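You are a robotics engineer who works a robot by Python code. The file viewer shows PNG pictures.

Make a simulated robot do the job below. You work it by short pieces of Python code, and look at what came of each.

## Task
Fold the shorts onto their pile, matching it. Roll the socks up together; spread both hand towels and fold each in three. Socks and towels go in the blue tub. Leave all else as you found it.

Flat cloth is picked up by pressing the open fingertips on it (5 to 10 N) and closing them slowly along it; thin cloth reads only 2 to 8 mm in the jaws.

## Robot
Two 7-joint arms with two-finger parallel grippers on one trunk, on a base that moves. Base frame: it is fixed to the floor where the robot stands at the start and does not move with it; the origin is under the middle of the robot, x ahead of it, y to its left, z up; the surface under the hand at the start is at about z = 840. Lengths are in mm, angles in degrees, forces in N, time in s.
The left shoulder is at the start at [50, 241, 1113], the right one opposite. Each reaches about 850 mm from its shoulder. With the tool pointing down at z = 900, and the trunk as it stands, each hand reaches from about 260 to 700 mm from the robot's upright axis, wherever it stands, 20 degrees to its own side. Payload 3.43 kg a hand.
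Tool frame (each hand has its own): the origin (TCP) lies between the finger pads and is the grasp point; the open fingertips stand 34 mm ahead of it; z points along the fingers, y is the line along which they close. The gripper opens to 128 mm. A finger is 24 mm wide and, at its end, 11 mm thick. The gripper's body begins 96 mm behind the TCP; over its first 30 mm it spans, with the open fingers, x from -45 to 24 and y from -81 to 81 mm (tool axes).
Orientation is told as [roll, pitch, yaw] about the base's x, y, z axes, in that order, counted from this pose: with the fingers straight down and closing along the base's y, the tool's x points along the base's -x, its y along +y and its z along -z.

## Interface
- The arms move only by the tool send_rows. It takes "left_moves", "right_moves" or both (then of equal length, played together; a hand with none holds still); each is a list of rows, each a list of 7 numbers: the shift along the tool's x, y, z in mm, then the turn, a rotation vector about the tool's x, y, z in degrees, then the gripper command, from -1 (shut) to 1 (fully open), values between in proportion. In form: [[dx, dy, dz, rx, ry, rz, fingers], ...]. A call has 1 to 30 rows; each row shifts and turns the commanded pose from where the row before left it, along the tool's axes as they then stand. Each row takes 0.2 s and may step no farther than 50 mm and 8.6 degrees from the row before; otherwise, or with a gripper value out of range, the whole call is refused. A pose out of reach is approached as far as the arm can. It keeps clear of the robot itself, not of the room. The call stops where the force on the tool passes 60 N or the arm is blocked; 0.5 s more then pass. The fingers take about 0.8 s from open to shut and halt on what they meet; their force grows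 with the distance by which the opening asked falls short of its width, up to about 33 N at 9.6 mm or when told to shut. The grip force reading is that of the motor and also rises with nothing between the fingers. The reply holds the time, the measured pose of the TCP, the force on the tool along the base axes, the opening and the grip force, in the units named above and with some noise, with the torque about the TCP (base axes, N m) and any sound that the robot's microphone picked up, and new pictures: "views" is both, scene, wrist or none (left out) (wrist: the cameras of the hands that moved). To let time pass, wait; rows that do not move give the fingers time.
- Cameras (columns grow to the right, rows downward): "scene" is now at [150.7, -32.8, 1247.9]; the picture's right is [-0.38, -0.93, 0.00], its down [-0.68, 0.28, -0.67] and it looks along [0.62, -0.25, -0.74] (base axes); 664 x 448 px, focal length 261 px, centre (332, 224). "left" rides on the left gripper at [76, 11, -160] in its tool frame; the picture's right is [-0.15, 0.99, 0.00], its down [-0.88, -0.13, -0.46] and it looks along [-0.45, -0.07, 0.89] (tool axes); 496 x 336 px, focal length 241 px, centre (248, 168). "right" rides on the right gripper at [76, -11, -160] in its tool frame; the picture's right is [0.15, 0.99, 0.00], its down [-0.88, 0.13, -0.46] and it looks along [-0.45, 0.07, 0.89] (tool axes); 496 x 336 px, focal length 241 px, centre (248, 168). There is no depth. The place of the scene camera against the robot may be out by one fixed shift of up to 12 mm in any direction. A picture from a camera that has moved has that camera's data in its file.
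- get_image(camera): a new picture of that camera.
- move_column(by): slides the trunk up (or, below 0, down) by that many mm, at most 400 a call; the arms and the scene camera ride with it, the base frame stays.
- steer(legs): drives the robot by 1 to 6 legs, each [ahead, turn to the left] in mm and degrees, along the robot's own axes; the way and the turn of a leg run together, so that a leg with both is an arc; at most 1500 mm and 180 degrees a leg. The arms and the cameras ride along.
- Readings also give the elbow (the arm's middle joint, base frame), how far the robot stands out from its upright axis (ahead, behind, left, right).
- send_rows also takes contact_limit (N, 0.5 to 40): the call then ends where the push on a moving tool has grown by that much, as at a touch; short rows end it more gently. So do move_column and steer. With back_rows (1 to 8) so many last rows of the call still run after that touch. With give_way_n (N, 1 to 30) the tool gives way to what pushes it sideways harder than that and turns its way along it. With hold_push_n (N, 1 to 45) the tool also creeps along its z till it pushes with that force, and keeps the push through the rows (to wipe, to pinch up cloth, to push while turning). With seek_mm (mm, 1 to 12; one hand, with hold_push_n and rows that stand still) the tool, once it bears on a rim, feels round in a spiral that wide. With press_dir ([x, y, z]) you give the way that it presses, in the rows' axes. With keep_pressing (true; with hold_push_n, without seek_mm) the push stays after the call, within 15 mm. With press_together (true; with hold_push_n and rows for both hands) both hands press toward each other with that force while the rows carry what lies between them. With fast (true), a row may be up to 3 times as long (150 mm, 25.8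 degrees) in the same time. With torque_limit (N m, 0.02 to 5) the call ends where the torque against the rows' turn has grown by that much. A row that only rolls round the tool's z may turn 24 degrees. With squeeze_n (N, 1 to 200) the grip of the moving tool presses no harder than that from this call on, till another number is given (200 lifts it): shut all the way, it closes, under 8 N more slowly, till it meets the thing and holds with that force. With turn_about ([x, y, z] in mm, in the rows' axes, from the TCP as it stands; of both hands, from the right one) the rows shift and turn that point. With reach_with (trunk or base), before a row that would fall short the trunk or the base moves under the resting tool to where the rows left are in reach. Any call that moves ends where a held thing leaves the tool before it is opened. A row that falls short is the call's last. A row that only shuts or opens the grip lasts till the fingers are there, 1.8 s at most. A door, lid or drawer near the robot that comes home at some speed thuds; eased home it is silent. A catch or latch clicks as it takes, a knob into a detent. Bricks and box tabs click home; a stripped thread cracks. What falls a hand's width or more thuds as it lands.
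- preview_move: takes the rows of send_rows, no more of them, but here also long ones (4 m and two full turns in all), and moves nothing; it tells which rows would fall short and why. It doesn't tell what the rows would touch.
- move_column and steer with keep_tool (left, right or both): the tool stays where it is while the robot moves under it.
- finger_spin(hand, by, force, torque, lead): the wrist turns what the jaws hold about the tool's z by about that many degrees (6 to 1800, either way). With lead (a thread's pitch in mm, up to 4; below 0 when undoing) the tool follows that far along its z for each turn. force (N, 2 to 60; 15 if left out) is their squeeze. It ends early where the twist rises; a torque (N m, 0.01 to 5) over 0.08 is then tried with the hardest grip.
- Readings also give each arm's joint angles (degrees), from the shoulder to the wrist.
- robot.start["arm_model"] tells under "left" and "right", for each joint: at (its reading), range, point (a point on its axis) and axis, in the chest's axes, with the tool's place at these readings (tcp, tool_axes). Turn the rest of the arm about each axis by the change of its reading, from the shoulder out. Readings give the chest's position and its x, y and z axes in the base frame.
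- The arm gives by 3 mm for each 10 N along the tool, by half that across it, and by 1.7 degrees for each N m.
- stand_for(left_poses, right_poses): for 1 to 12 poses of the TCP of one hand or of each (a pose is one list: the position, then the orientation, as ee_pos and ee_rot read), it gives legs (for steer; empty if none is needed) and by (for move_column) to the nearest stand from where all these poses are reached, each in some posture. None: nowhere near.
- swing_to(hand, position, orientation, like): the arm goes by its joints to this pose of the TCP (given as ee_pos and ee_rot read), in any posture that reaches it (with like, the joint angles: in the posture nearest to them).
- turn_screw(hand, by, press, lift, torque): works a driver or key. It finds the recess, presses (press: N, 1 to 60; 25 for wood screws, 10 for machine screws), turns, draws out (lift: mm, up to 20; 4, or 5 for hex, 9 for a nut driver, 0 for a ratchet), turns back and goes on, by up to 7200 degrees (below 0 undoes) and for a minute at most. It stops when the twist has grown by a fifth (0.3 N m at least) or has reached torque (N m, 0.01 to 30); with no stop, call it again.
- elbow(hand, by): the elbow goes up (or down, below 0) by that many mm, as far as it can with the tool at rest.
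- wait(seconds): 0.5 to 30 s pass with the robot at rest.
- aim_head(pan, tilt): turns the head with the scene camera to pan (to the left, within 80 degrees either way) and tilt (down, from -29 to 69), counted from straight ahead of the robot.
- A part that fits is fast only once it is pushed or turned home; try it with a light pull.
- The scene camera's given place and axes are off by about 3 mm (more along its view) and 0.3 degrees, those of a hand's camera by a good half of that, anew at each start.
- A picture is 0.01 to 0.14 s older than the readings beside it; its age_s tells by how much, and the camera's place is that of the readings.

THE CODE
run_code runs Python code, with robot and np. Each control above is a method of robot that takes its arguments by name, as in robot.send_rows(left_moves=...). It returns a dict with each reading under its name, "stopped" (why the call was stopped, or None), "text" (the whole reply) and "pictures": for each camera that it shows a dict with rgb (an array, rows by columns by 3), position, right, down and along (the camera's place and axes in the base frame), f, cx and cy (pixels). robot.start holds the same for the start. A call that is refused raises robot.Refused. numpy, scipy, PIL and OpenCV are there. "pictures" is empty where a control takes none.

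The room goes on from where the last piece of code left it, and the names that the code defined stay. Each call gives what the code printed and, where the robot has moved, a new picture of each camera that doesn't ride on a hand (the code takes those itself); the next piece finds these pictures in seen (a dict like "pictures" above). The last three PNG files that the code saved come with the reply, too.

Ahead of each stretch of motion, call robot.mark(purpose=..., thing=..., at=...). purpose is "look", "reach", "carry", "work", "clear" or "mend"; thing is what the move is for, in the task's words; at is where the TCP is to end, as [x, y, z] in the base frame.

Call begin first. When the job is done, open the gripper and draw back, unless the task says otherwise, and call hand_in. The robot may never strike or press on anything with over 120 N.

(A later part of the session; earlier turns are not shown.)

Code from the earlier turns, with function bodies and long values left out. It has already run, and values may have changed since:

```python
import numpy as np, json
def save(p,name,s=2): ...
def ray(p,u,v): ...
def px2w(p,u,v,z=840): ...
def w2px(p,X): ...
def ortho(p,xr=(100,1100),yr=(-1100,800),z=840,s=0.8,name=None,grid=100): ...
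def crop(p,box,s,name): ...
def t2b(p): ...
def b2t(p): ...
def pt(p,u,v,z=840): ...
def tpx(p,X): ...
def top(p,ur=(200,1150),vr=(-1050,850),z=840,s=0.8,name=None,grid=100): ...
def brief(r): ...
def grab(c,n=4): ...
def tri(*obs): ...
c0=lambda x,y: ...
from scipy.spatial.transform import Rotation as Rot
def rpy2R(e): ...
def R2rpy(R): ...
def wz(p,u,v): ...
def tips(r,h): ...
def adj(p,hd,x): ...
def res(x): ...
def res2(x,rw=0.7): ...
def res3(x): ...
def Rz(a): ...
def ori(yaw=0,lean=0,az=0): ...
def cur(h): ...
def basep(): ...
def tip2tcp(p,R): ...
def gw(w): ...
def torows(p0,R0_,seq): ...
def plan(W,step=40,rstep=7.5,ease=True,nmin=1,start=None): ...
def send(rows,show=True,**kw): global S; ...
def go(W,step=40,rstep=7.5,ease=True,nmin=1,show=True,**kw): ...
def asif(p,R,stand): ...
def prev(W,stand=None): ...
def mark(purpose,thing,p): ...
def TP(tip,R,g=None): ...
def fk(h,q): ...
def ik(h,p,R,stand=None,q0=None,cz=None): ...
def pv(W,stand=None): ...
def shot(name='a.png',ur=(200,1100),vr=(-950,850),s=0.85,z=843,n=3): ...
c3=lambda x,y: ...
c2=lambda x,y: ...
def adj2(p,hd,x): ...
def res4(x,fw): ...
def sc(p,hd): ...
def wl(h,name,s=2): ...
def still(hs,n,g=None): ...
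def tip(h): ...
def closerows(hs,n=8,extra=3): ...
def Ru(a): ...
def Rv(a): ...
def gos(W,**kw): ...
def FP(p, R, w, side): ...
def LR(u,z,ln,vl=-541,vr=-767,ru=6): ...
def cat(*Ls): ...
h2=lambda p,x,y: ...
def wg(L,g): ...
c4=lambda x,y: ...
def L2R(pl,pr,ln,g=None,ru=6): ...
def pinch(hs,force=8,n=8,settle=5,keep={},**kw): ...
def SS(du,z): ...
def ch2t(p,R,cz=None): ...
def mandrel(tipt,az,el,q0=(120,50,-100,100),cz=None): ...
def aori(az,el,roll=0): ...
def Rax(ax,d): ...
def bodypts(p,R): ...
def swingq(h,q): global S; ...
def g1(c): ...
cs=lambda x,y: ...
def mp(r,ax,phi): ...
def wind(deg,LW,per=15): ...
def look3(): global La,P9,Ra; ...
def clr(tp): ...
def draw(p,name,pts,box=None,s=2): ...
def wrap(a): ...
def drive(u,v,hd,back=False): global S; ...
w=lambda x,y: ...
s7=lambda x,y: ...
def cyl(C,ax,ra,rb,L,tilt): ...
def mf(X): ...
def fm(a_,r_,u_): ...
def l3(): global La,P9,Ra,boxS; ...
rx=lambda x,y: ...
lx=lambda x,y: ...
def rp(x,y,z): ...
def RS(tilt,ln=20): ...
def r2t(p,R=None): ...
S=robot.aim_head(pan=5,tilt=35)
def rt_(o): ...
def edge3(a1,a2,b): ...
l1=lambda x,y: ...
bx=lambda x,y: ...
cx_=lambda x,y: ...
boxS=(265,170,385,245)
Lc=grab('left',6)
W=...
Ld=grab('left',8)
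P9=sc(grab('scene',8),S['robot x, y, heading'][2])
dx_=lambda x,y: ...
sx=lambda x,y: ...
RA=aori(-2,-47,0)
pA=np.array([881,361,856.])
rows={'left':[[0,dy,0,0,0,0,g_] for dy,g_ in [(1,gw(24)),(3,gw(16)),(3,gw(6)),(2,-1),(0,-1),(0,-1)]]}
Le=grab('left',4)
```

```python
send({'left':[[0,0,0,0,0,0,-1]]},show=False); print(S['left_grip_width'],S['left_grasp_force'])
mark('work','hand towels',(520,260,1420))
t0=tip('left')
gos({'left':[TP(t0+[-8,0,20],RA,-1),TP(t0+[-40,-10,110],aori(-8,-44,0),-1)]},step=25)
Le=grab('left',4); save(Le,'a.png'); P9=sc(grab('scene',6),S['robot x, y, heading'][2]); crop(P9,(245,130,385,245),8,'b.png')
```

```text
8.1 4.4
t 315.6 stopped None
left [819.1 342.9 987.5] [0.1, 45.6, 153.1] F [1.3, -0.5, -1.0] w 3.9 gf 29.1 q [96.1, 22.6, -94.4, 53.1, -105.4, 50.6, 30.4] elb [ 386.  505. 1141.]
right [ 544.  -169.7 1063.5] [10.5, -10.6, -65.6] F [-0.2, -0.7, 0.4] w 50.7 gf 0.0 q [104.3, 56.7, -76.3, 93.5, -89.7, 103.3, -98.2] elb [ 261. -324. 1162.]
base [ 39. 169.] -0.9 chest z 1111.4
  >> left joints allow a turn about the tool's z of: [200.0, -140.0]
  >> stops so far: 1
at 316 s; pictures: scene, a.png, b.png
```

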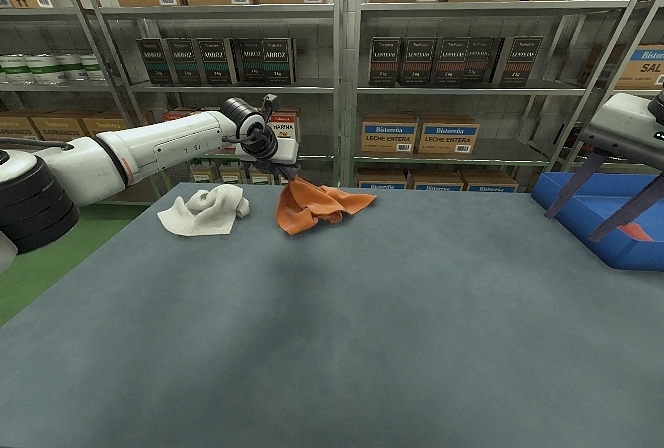

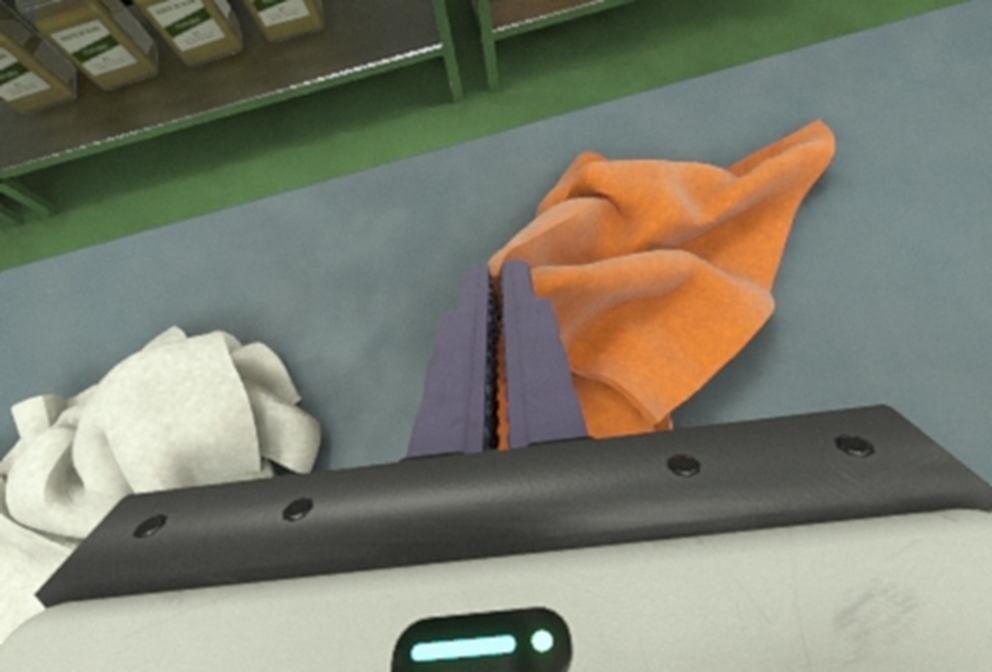

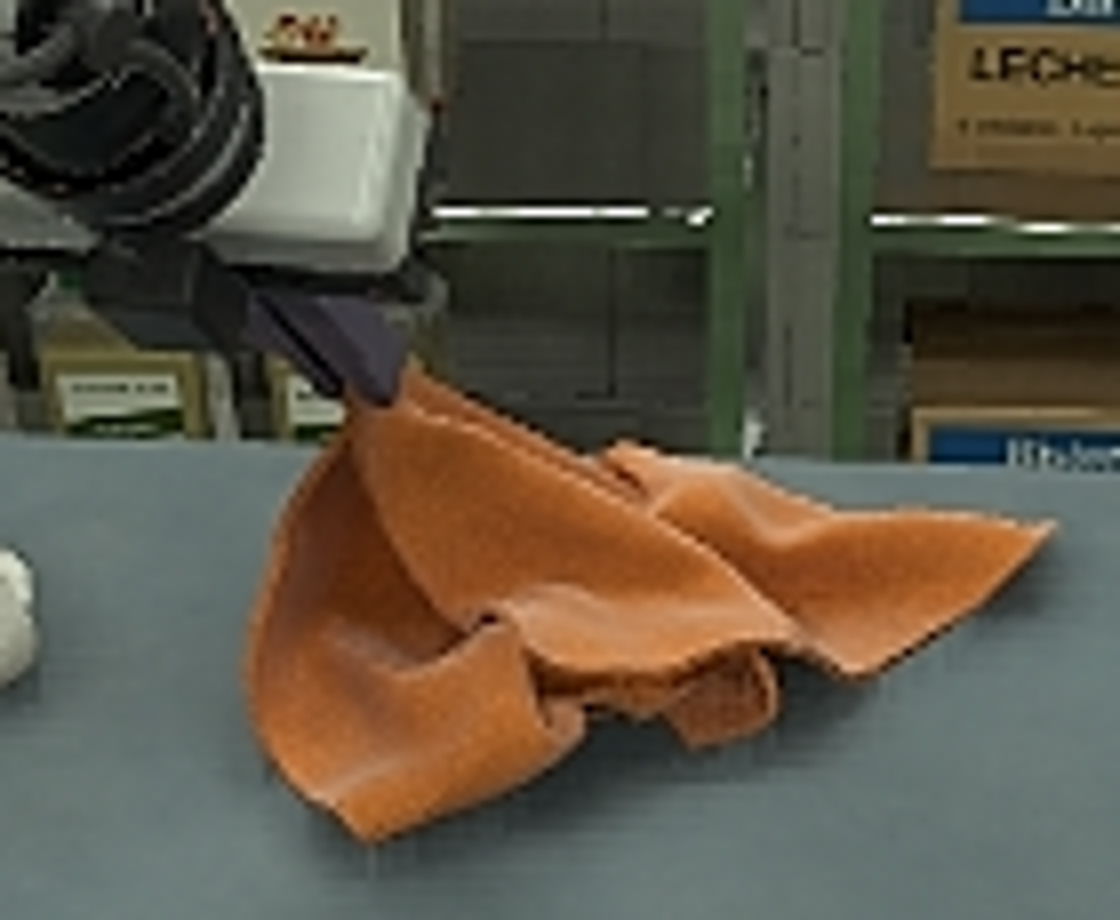

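```python
RH=aori(-30,-15,-45)
W={'left':[TP([720,310,1180],aori(-15,-30,-15),-1),TP([560,250,1380],RH,-1)]}
print(pv(W),ik('left',W['left'][-1][0],RH))
mark('work','hand towels',W['left'][-1][0])
gos(W,step=40)
S=robot.aim_head(pan=5,tilt=15)
P9=sc(grab('scene',6),S['robot x, y, heading'][2]); crop(P9,(200,60,440,448),3,'a.png'); Le=grab('left',4); save(Le,'b.png')
```

```text
every row is in reach (array([128.,  44., -69., 102., -97.,  69.,  86.]), 0.0, array([230., 444., 152.]))
t 318.9 stopped None
left [ 533.2  264.9 1389.2] [69.0, 42.9, -153.3] F [3.0, -2.0, -0.9] w 3.6 gf 27.9 q [129.4, 43.8, -70.3, 100.9, -96.0, 68.0, 86.3] elb [ 273.  607. 1267.]
right [ 544.1 -169.8 1063.4] [10.5, -10.6, -65.6] F [0.0, 0.0, 0.1] w 50.7 gf 0.1 q [104.3, 56.7, -76.3, 93.5, -89.7, 103.3, -98.2] elb [ 261. -324. 1162.]
base [ 39. 169.] -0.9 chest z 1111.4
  >> left joints allow a turn about the tool's z of: [250.0, -80.0]
  >> stops so far: 1
at 321 s; pictures: scene, a.png, b.png
```

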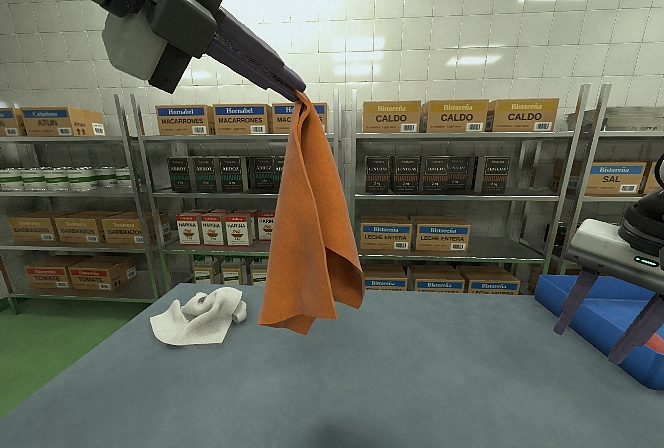

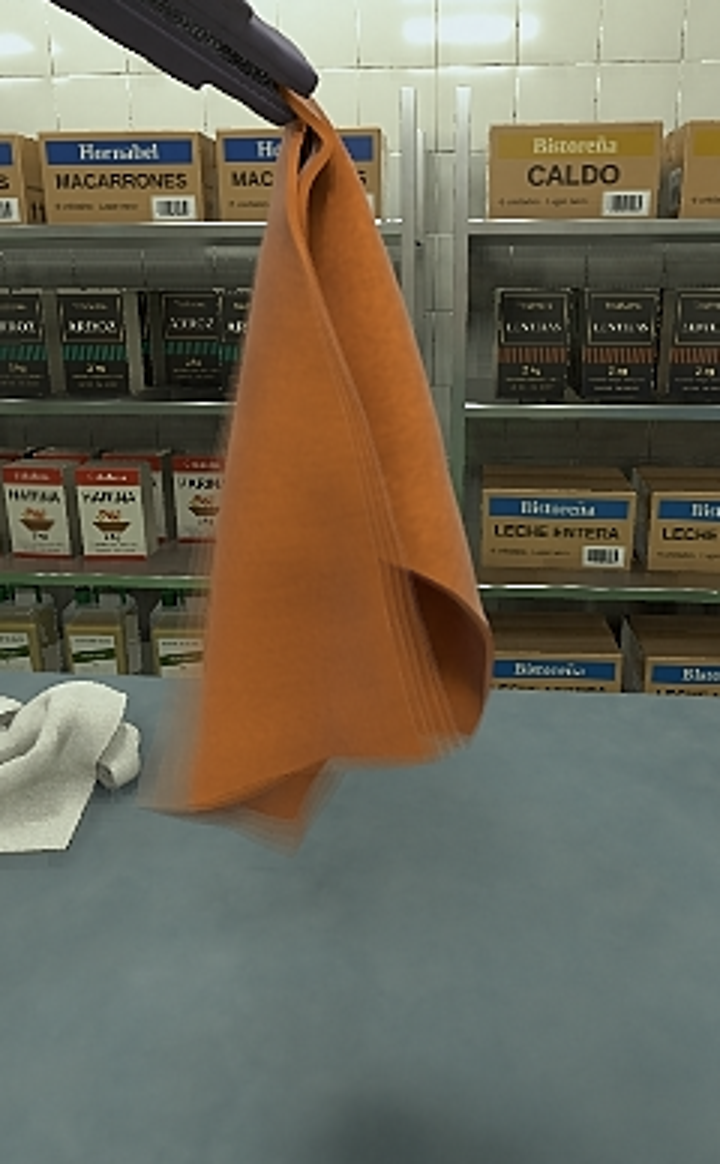

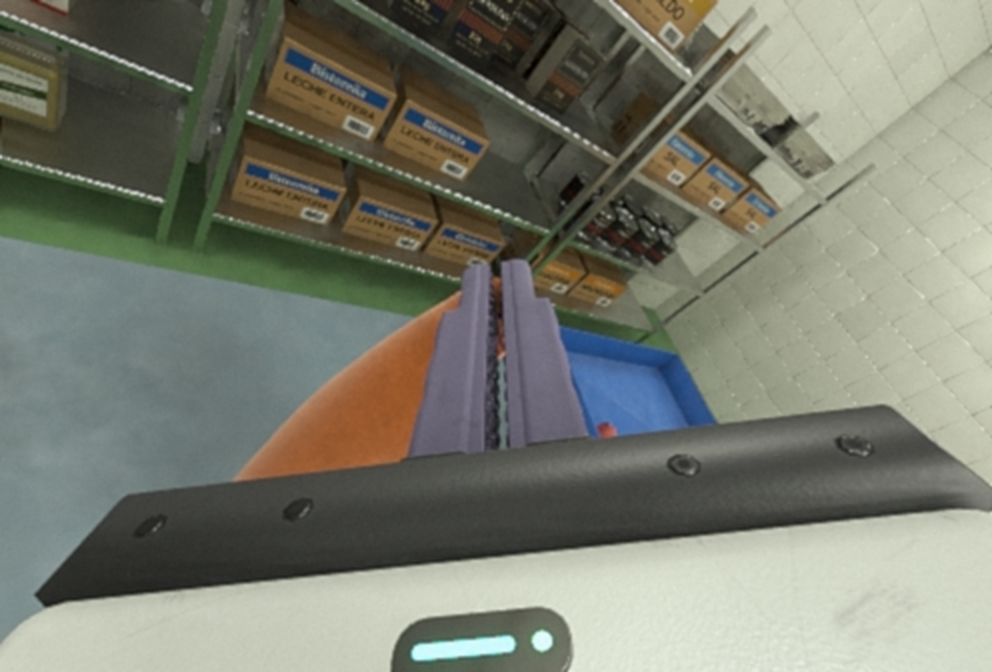

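```python
import time; time.sleep(2)
P9=sc(grab('scene',4),S['robot x, y, heading'][2]); boxS=(240,70,390,350); crop(P9,boxS,4,'a.png'); crop(P9,(265,70,345,170),10,'b.png')
```

```text
at 325 s; pictures: a.png, b.png
```

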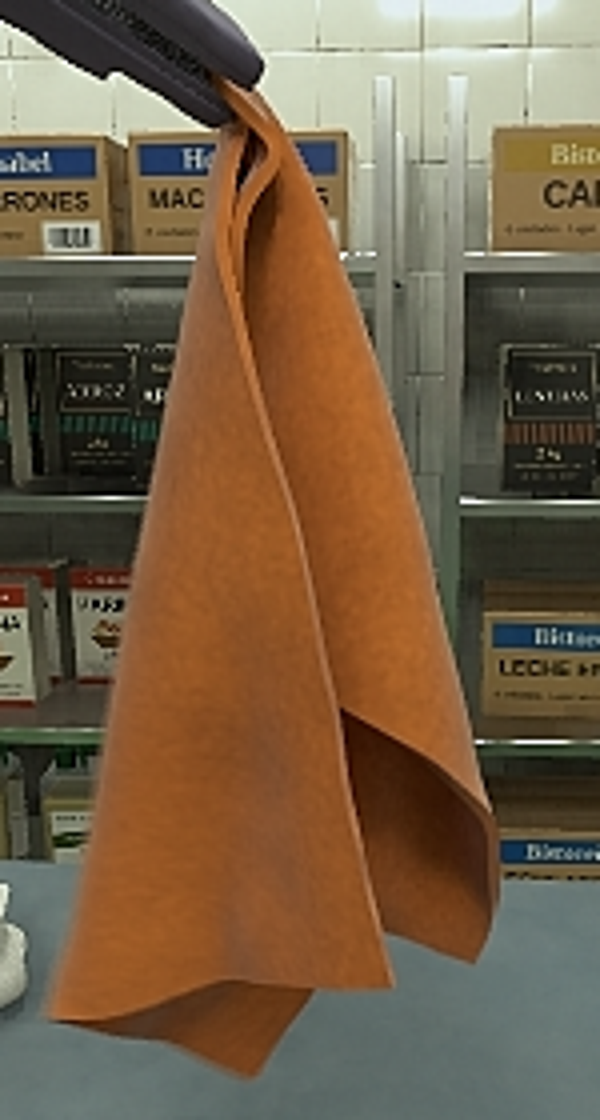

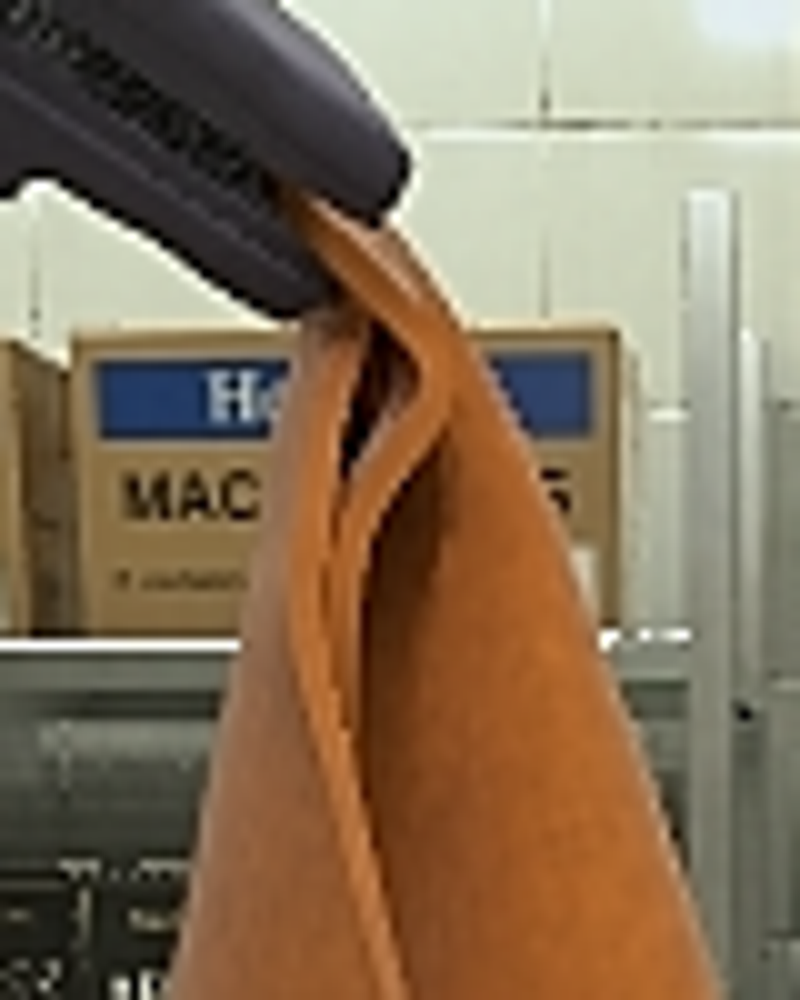

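```python
sx=lambda x,y:(P9,boxS[0]+x/4,boxS[1]+y/4)
o_,d_=rt_(sx(395,988))
for u_ in (480,520,560): X=o_+d_*(u_-o_[0])/d_[0]; print(X.round(),np.linalg.norm(X-tip('left')).round())
Ce=o_+d_*(520-o_[0])/d_[0]
RG=aori(70,0,0)
W={'right':[TP(Ce-RG[:,2]*95+[0,0,5],RG,gw(60))]}
print(pv(W),ik('right',W['right'][0][0],RG),ik('right',TP(Ce,RG)[0],RG))
```

```text
[ 480.  188. 1104.] 294.0
[ 520.  190. 1075.] 313.0
[ 560.  192. 1046.] 339.0
every row is in reach (array([ 57.,  72., -59., 124., -20.,  22., -77.]), 0.0, array([ 151., -530.,  -53.])) (array([ 68.,  54., -71., 119., -49.,  11., -51.]), 0.0, array([ 235., -481.,  -69.]))
at 328 s; pictures: scene
```

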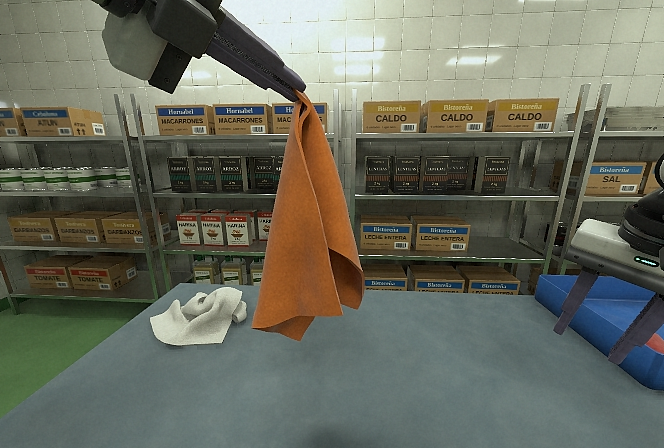

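```python
RG=aori(60,-8,0)
W={'right':[TP(Ce-RG[:,2]*110+[0,0,0],RG,gw(60))]}
print(ik('right',W['right'][0][0],RG),ik('right',TP(Ce,RG)[0],RG))
mark('reach','hand towels',TP(Ce,RG)[0])
gos(W,step=35,rstep=8.2)
P9=g1('scene'); Ra=g1('right'); boxS=(240,180,440,380); crop(P9,boxS,4,'a.png'); save(Ra,'b.png')
```

```text
(array([ 94.,  80., -90., 138., -70.,  10., -17.]), 0.1, array([ 121., -543.,    5.])) (array([  37.,   28.,  -26.,  128., -118.,   55.,   -1.]), 0.0, array([ 230., -380., -212.]))
t 331.3 stopped None
left [ 533.5  265.1 1389. ] [69.0, 42.9, -153.3] F [2.2, 0.2, 0.3] w 3.6 gf 28.0 q [129.4, 43.9, -70.3, 100.9, -96.1, 68.0, 86.3] elb [ 273.  607. 1267.]
right [ 447.8   66.6 1095.7] [-0.3, 81.9, -138.8] F [2.1, -0.9, -0.2] w 59.5 gf 0.1 q [77.2, 80.1, -72.2, 138.1, -73.6, 13.6, -14.0] elb [ 152. -376. 1101.]
base [ 39. 169.] -0.9 chest z 1111.4
  >> right joints allow a turn about the tool's z of: [300.0, -160.0]
  >> stops so far: 1
at 331 s; pictures: scene, a.png, b.png
```

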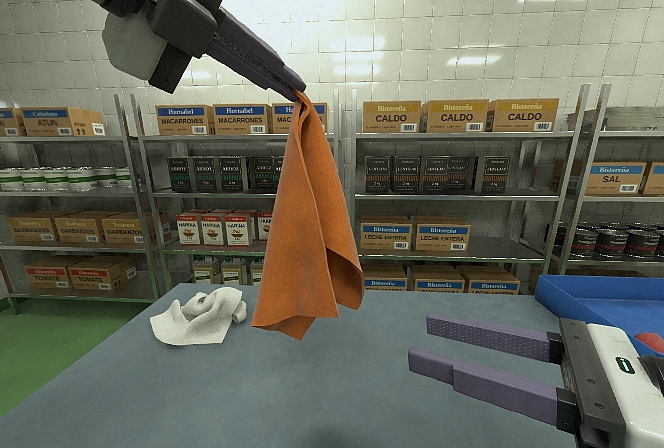

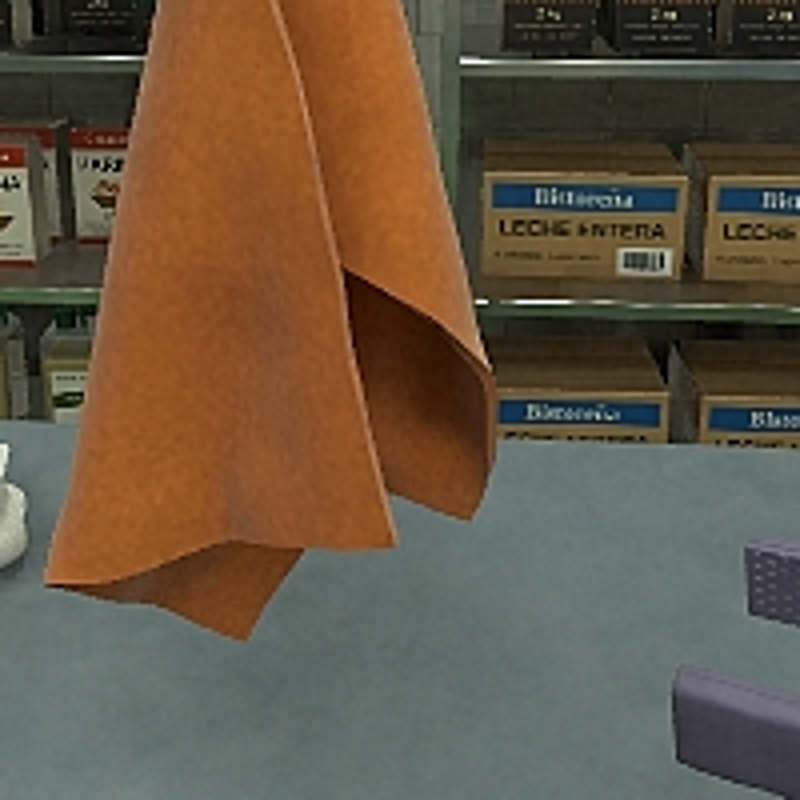

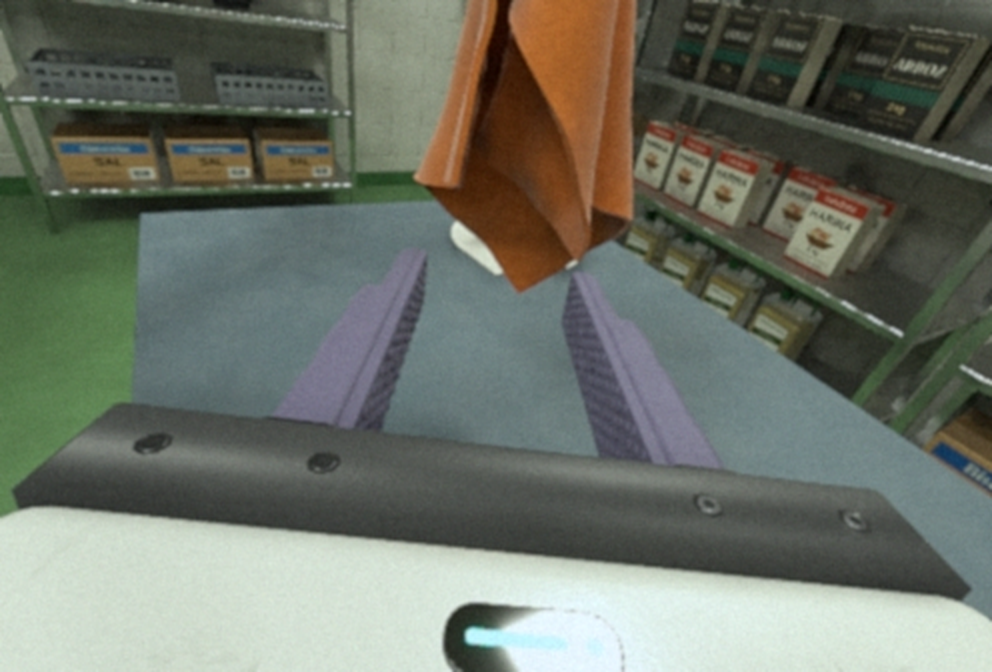

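```python
sx=lambda x,y:(P9,boxS[0]+x/4,boxS[1]+y/4); boxR=(190,0,330,160); crop(Ra,boxR,6,'a.png')
for nm,obs in [('C',[sx(397,546),h2(Ra,459,187)]),('fold',[sx(45,582),h2(Ra,415,179)]),('D',[sx(247,640),h2(Ra,520,291)]),('x',[sx(470,520),h2(Ra,579,262)]),('x2',[sx(470,520),h2(Ra,630,220)]),('B',[sx(345,268),h2(Ra,510,25)])]:
    X,e=tri(*obs); print(nm,X,e,np.linalg.norm(X-tip('left')).round())
print(edge3(sx(397,546),sx(365,410),h2(Ra,470,120)))
for i in range(4):
    p_=g1('scene'); im=p_['rgb'].astype(int); m_=(im[:,:,0]>1.5*im[:,:,2])&(im[:,:,0]>im[:,:,1]*1.3); row=m_[312,240:350]; print(np.where(row)[0][[0,-1]])
```

```text
C [ 488.5  188.  1099.8] [0.9, 0.9] 296.0
fold [ 511.9  313.8 1060.8] [0.2, 0.2] 330.0
D [597.6 260.9 970.5] [2.9, 2.9] 411.0
x [ 568.8  162.4 1055.9] [1.3, 1.3] 336.0
x2 [ 582.7  158.1 1070.7] [21.8, 21.8] 323.0
B [ 518.4  206.6 1179.8] [0.2, 0.2] 209.0
[ 496.07021522  197.05416924 1134.40138971]
[15 97]
[15 97]
[15 97]
[15 97]
at 331 s; pictures: a.png
```

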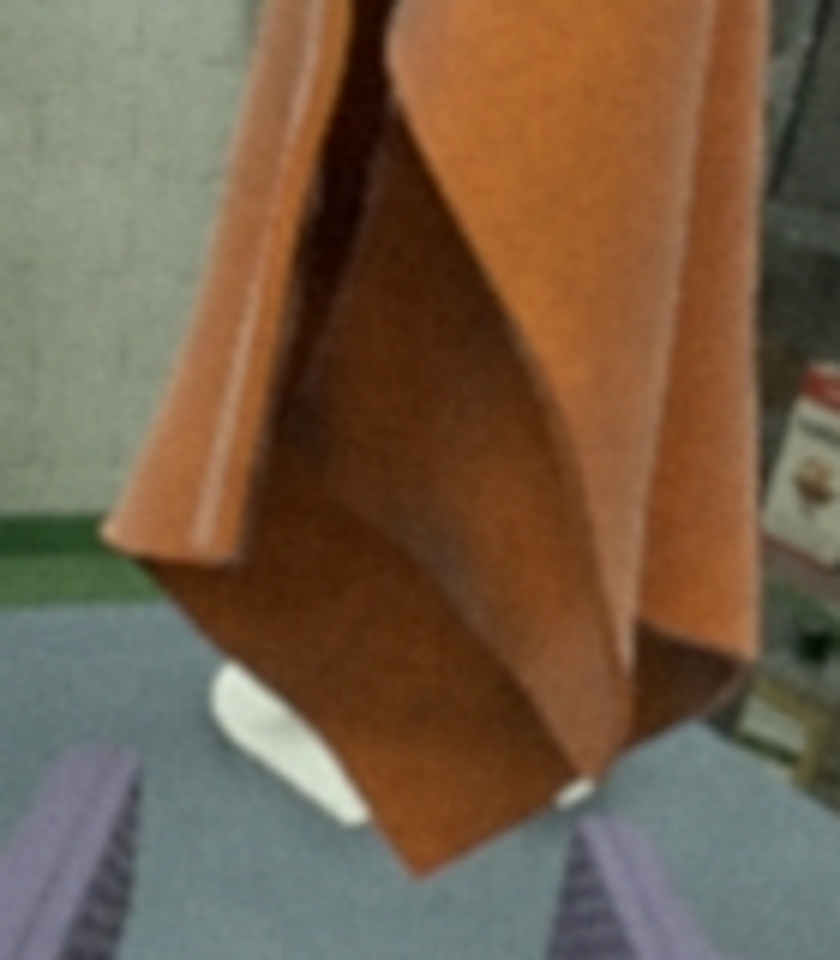

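```python
RG=aori(72,-5,0); pC=np.array([496,215,1111.])
W={'right':[TP(pC-RG[:,2]*55,RG,gw(38)),TP(pC,RG,gw(38))]}
mark('reach','hand towels',W['right'][-1][0])
gos(W,step=25,show=False)
Ra=g1('right'); crop(Ra,(170,30,330,200),4,'a.png')
send({'right':[[0,0,0,0,0,0,-1]]},squeeze_n=200)
P9=g1('scene'); crop(P9,boxS,4,'b.png')
```

```text
t 334.0 stopped None
left [ 533.5  265.2 1389. ] [69.0, 42.9, -153.3] F [2.3, -0.3, 0.1] w 3.6 gf 28.6 q [129.4, 43.9, -70.3, 100.9, -96.0, 68.0, 86.3] elb [ 273.  607. 1267.]
right [ 486.   182.  1114.1] [4.1, 85.0, -122.7] F [2.7, -0.6, 1.1] w 3.1 gf 32.9 q [86.2, 52.9, -80.9, 122.1, -71.3, 12.0, -17.8] elb [ 284. -311. 1101.]
base [ 39. 169.] -0.9 chest z 1111.3
  >> right joints allow a turn about the tool's z of: [330.0, -160.0]
  >> stops so far: 1
at 334 s; pictures: scene, a.png, b.png
```

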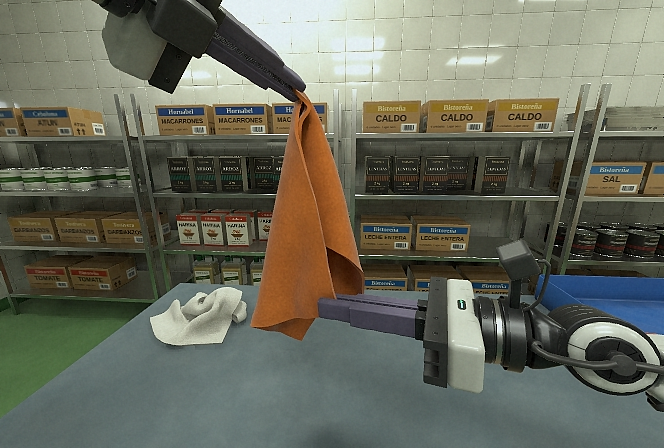

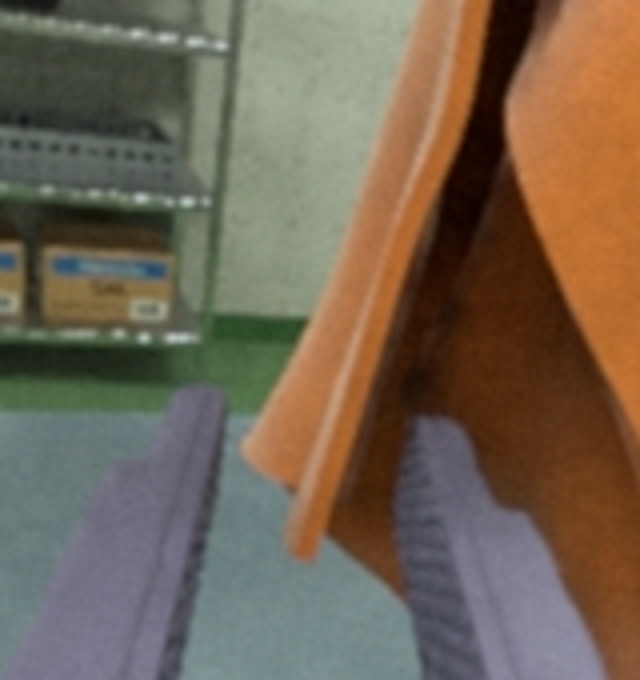

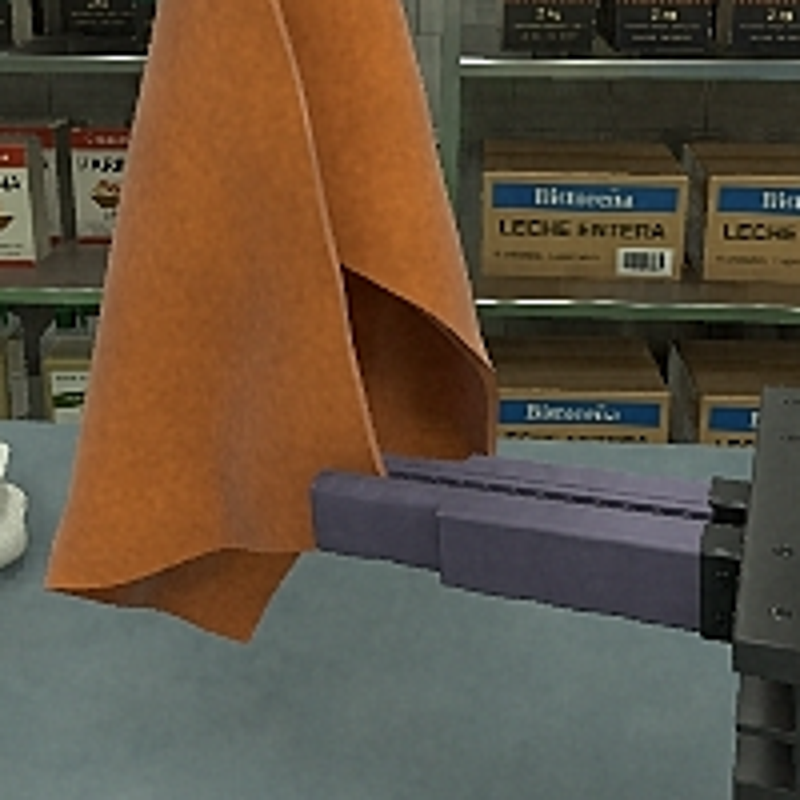

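```python
W={'right':[TP([505,160,1230],aori(68,-8,60),-1),TP([525,120,1330],aori(62,-12,120),-1),TP([540,100,1405],aori(55,-15,180),-1)],
   'left':[TP([560,275,1310],aori(-38,-14,-35),-1),TP([555,300,1200],aori(-48,-12,-20),-1),TP([500,330,1140],aori(-55,-10,0),gw(60))]}
print(pv(W))
for h in W: print(ik(h,W[h][-1][0],W[h][-1][1]))
rows,seq=plan(W,step=40,rstep=8.2); print(len(rows['left']),[round(r[6],2) for r in rows['left']])
```

```text
every row is in reach
(array([ 109.,   35.,  -40.,   85.,  -82.,   76., -172.]), 0.2, array([ 292., -408.,  101.]))
(array([111.,  91., -94., 129., -46.,  28., -33.]), 0.1, array([ 64., 551.,   4.]))
24 [-1.0, -1.0, -1.0, -1.0, -1.0, -1.0, -1.0, -1.0, -1.0, -1.0, -1.0, -1.0, -1.0, -1.0, -1.0, -0.97, -0.84, -0.72, -0.6, -0.48, -0.36, -0.24, -0.12, -0.06]
at 335 s; pictures: scene
```

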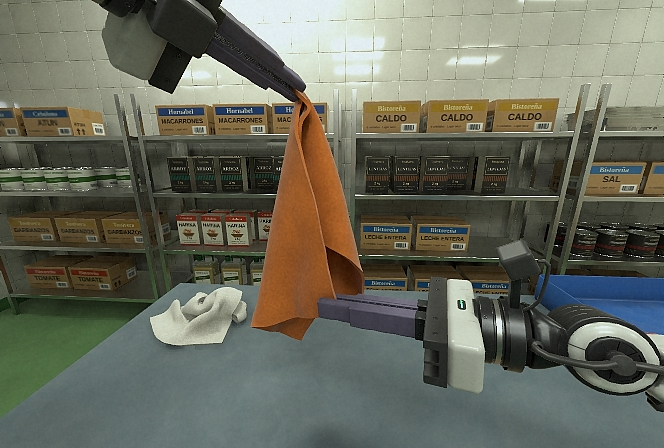

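```python
for i,r in enumerate(rows['left']): r[6]=-1 if i<13 else gw(60)
mark('work','hand towels',W['right'][-1][0])
send(rows)
time.sleep(1.5)
P9=g1('scene'); boxS=(290,60,470,448); crop(P9,boxS,3,'a.png'); La=g1('left'); save(La,'b.png')
```

```text
t 340.1 stopped None
left [ 480.8  357.6 1146.2] [-0.8, 80.0, 105.5] F [1.9, -1.5, 0.2] w 59.8 gf 0.0 q [85.0, 91.0, -68.4, 128.7, -45.3, 27.4, -33.8] elb [ 110.  719. 1117.]
right [ 521.9   71.7 1413.3] [1.0, -75.2, 35.2] F [2.6, -0.4, -1.9] w 2.9 gf 32.5 q [158.6, 42.8, -118.7, 85.1, -22.1, 43.3, 160.0] elb [ 179. -272. 1330.]
base [ 39. 169.] -0.9 chest z 1110.5
  >> left joints allow a turn about the tool's z of: [130.0, -200.0]
  >> right joints allow a turn about the tool's z of: [30.0, -360.0]
  >> stops so far: 1
at 342 s; pictures: scene, a.png, b.png
```

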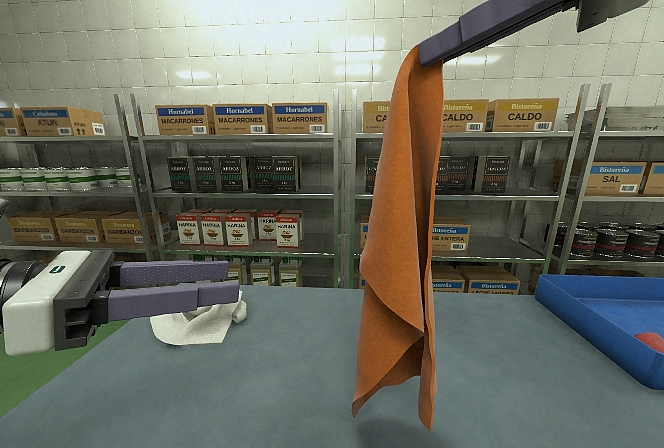

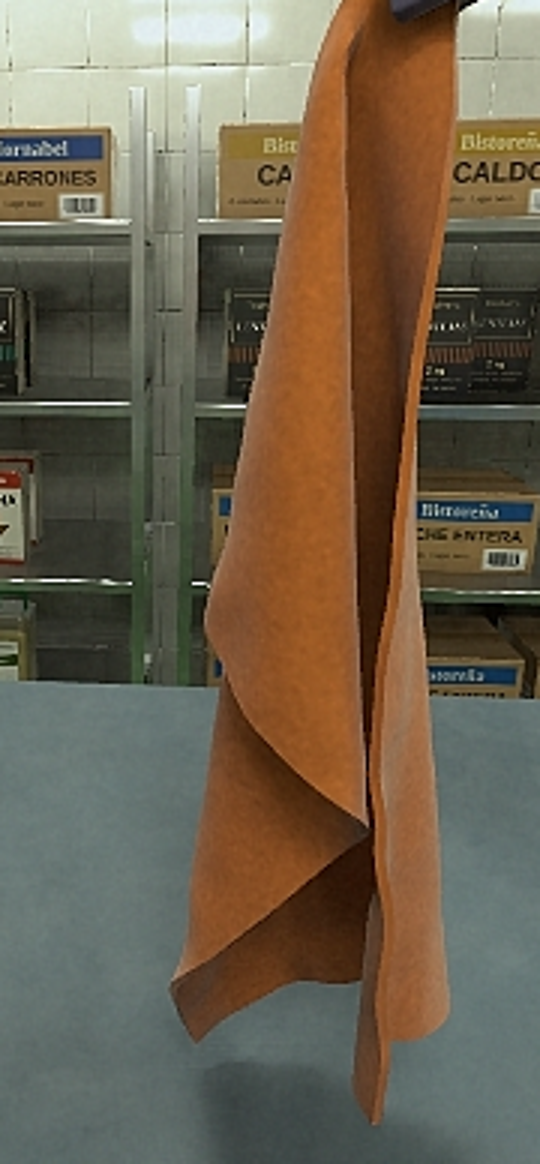

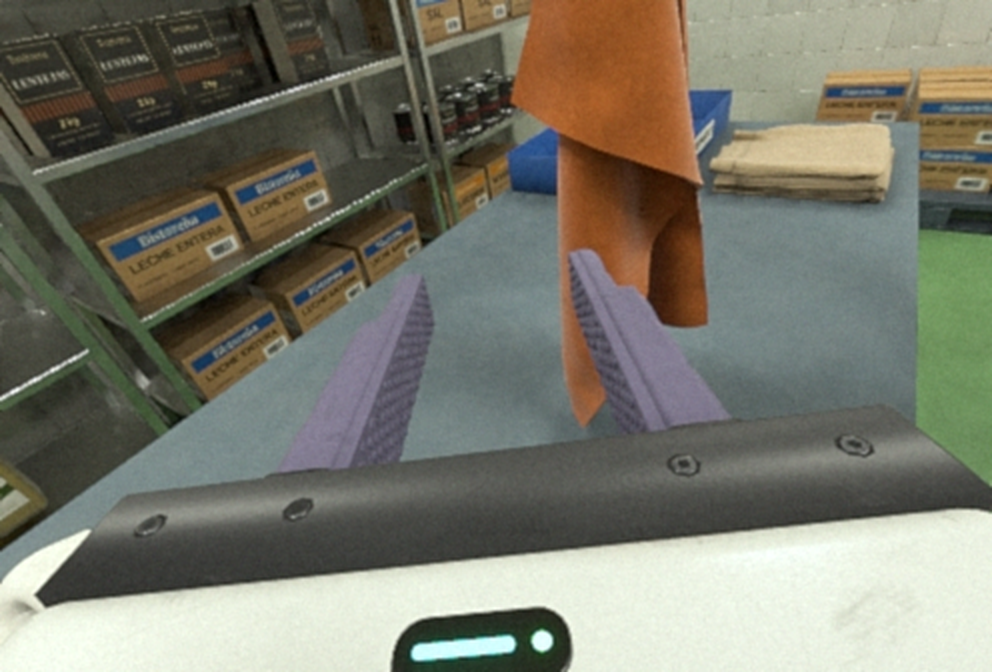

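```python
time.sleep(2.5)
P9=g1('scene'); La=g1('left'); boxS=(330,220,470,440); crop(P9,boxS,5,'a.png'); boxL=(230,0,380,220); crop(La,boxL,5,'b.png'); Ra=g1('right'); save(Ra,'c.png')
```

```text
at 346 s; pictures: a.png, b.png, c.png
```

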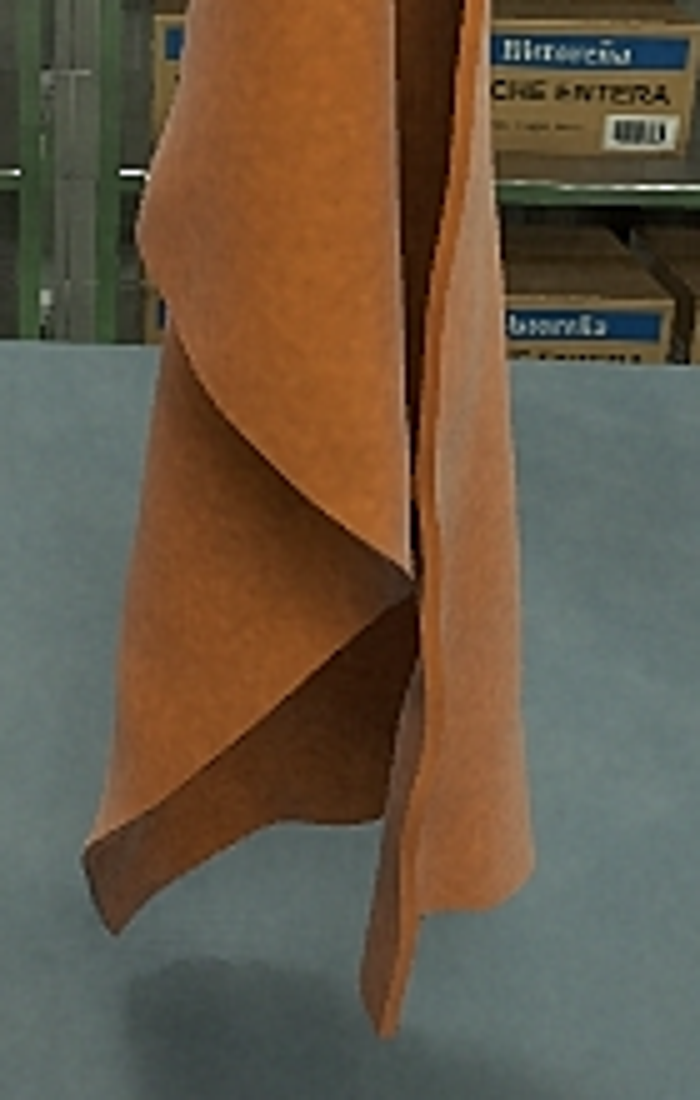

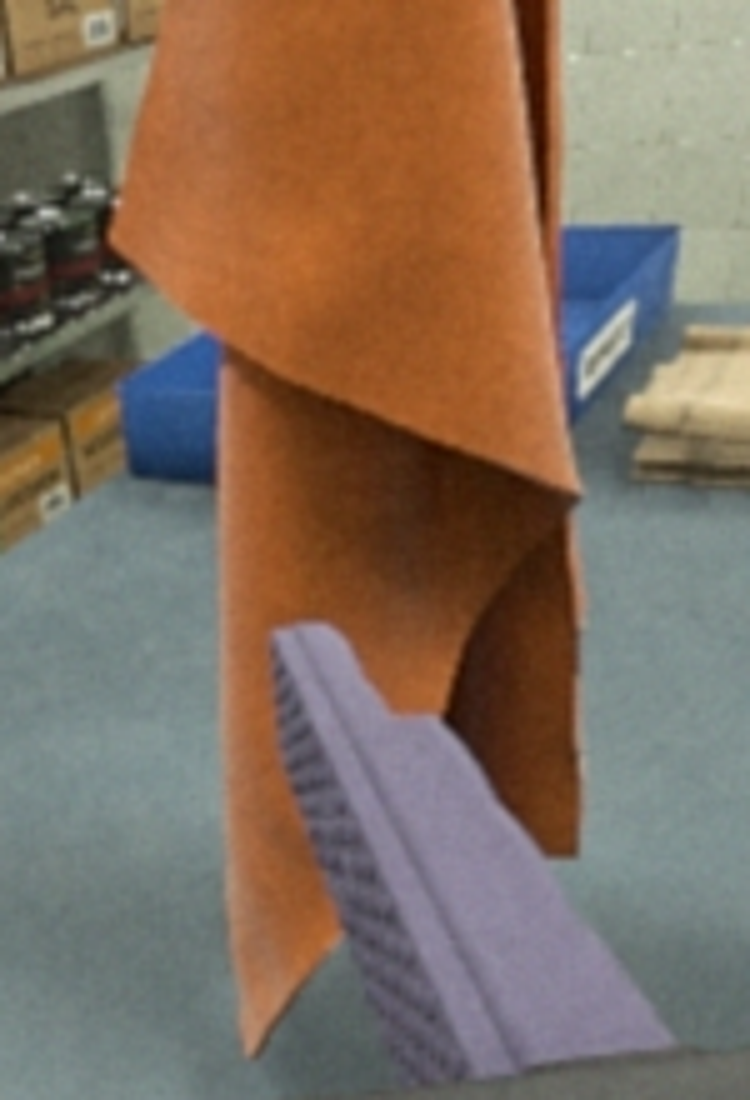

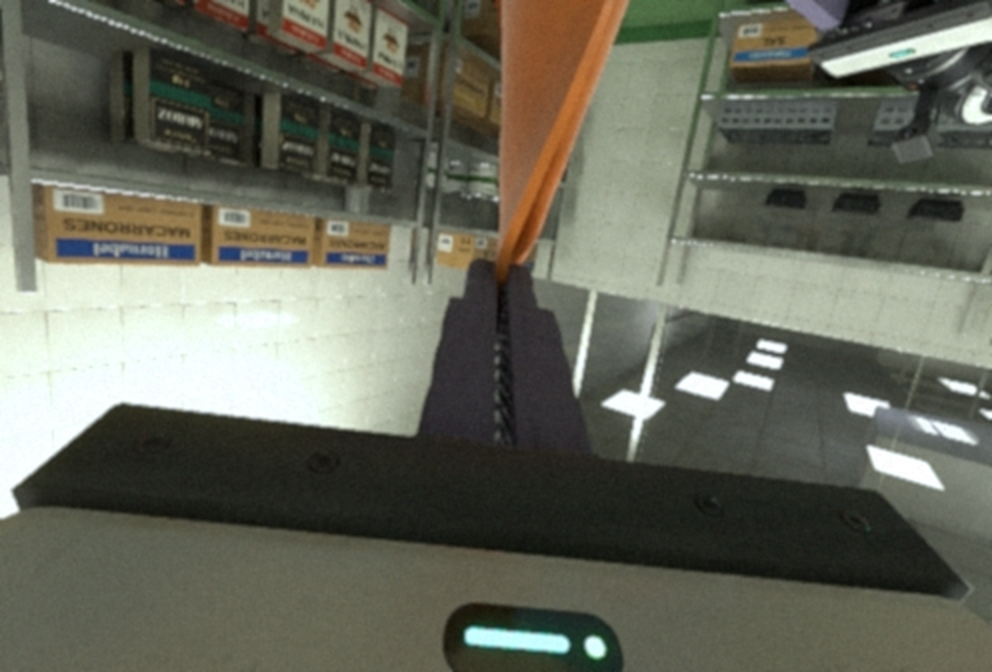

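```python
sx=lambda x,y:(P9,boxS[0]+x/5,boxS[1]+y/5); lx=lambda x,y:(La,boxL[0]+x/5,boxL[1]+y/5)
for nm,obs in [('D',[sx(138,232),lx(108,240)]),('D2',[sx(150,270),lx(108,240)]),('fold',[sx(412,578),lx(578,495)]),('B',[sx(115,935),lx(250,1058)]),('A',[sx(390,1035),lx(578,855)])]:
    X,e=tri(*obs); print(nm,X,e,np.linalg.norm(X-tip('right')).round())
for b_ in [lx(150,275),lx(220,338),lx(300,385),lx(400,425)]:
    o2,d2=rt_(b_); 
    print([ (np.array(tpx(P9,o2+d2*s_)[:2])-boxS[:2]).round()*5 for s_ in (380,420,460,500)],(o2+d2*420).round())
crop(P9,(345,235,395,305),14,'a.png')
```

```text
D [ 581.8  166.5 1154.7] [28.7, 28.7] 262.0
D2 [ 579.3  164.  1149.8] [34.4, 34.4] 266.0
fold [ 478.6   99.2 1087. ] [3.3, 3.3] 324.0
B [574.6 164.3 849.6] [3.7, 3.7] 560.0
A [468.1  96.5 950.2] [0.1, 0.1] 460.0
[array([160.,  90.]), array([260.,  95.]), array([350., 100.]), array([430., 105.])] [ 610.  125. 1160.]
[array([180., 165.]), array([285., 175.]), array([375., 185.]), array([460., 195.])] [ 590.  118. 1139.]
[array([205., 245.]), array([315., 260.]), array([415., 275.]), array([505., 285.])] [ 567.  111. 1123.]
[array([240., 335.]), array([360., 355.]), array([470., 375.]), array([570., 395.])] [ 536.  102. 1109.]
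at 346 s; pictures: a.png
```

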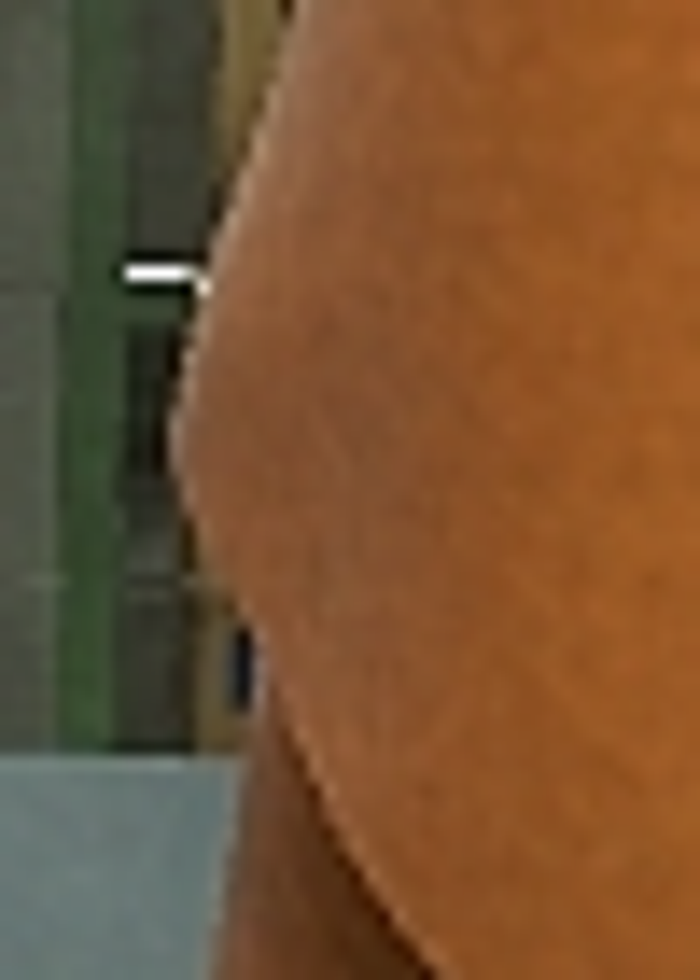

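```python
o2,d2=rt_(lx(108,240))
for s_ in (380,400,420,440,460): X=o2+d2*s_; print(X.round(),np.linalg.norm(X-tip('right')).round())
for az,el,tp in [(120,-5,(440,100,1400)),(130,-5,(420,80,1390)),(125,-15,(420,80,1380))]:
    R_=aori(az,el,180); W={'right':[TP((490,90,1400),aori((55+az)/2,-10,180)),TP(tp,R_)]}
    print(az,pv(W),ik('right',W['right'][1][0],R_))
for az in (-90,-105,-120):
    R_=aori(az,0,0); print(az,ik('left',TP((460,170,1160),R_)[0],R_))
```

```text
[ 599.  161. 1179.] 241.0
[ 610.  145. 1175.] 244.0
[ 621.  129. 1171.] 249.0
[ 632.  113. 1168.] 254.0
[ 644.   97. 1164.] 262.0
120 every row is in reach (array([122.,  26., -89.,  42.,  11., 103., 121.]), 0.0, array([ 293., -358.,  154.]))
130 every row is in reach (array([120.,  22., -87.,  35.,  14., 114., 122.]), 0.0, array([ 306., -337.,  148.]))
125 every row is in reach (array([123.,  22., -83.,  35.,   2., 115., 123.]), 0.5, array([ 296., -340.,  162.]))
-90 (array([ 71.,  57., -57., 113., -27.,  41., -59.]), 0.0, array([229., 491., -49.]))
-105 (array([ 74.,  46., -58.,  95., -22.,  62., -66.]), 0.0, array([271., 452., -53.]))
-120 (array([ 78.,  34., -59.,  76., -19.,  83., -70.]), 0.0, array([314., 399., -47.]))
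at 347 s; pictures: scene
```

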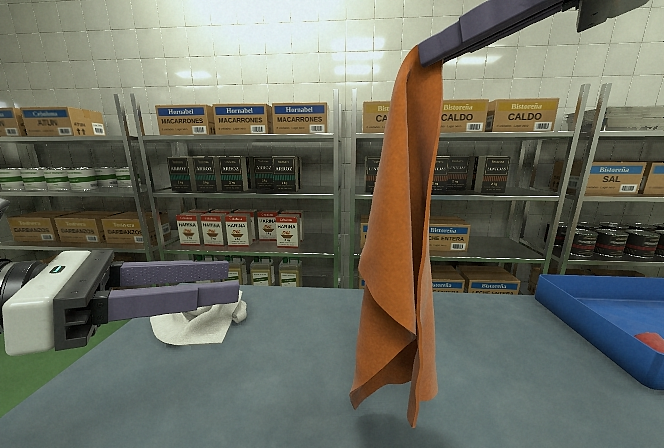

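```python
W={'right':[TP((490,90,1400),aori(90,-10,180)),TP((430,90,1392),aori(125,-8,180))],'left':[TP((480,320,1155),aori(-78,-5,0)),TP((455,285,1165),aori(-102,0,0),gw(56))]}
mark('reach','hand towels',(425,190,1175))
gos(W,step=30,rstep=5.5)
time.sleep(2.5)
P9=g1('scene'); La=g1('left'); boxS=(280,150,480,448); crop(P9,boxS,4,'a.png'); save(La,'b.png')
```

```text
t 350.5 stopped None
left [ 462.5  318.2 1165.2] [-162.4, 89.8, -103.2] F [1.7, 0.5, 1.2] w 56.7 gf 0.1 q [82.6, 64.1, -70.7, 93.9, -6.3, 72.6, -76.7] elb [ 248.  678. 1099.]
right [ 449.8   63.3 1395.9] [0.0, -82.0, 106.0] F [2.3, -0.9, 1.4] w 2.9 gf 33.0 q [121.9, 22.3, -88.3, 35.9, 10.5, 110.8, 121.2] elb [ 333. -176. 1268.]
base [ 39. 169.] -0.9 chest z 1112.1
  >> left joints allow a turn about the tool's z of: [140.0, -270.0]
  >> right joints allow a turn about the tool's z of: [60.0, -310.0]
  >> stops so far: 1
at 353 s; pictures: scene, a.png, b.png
```

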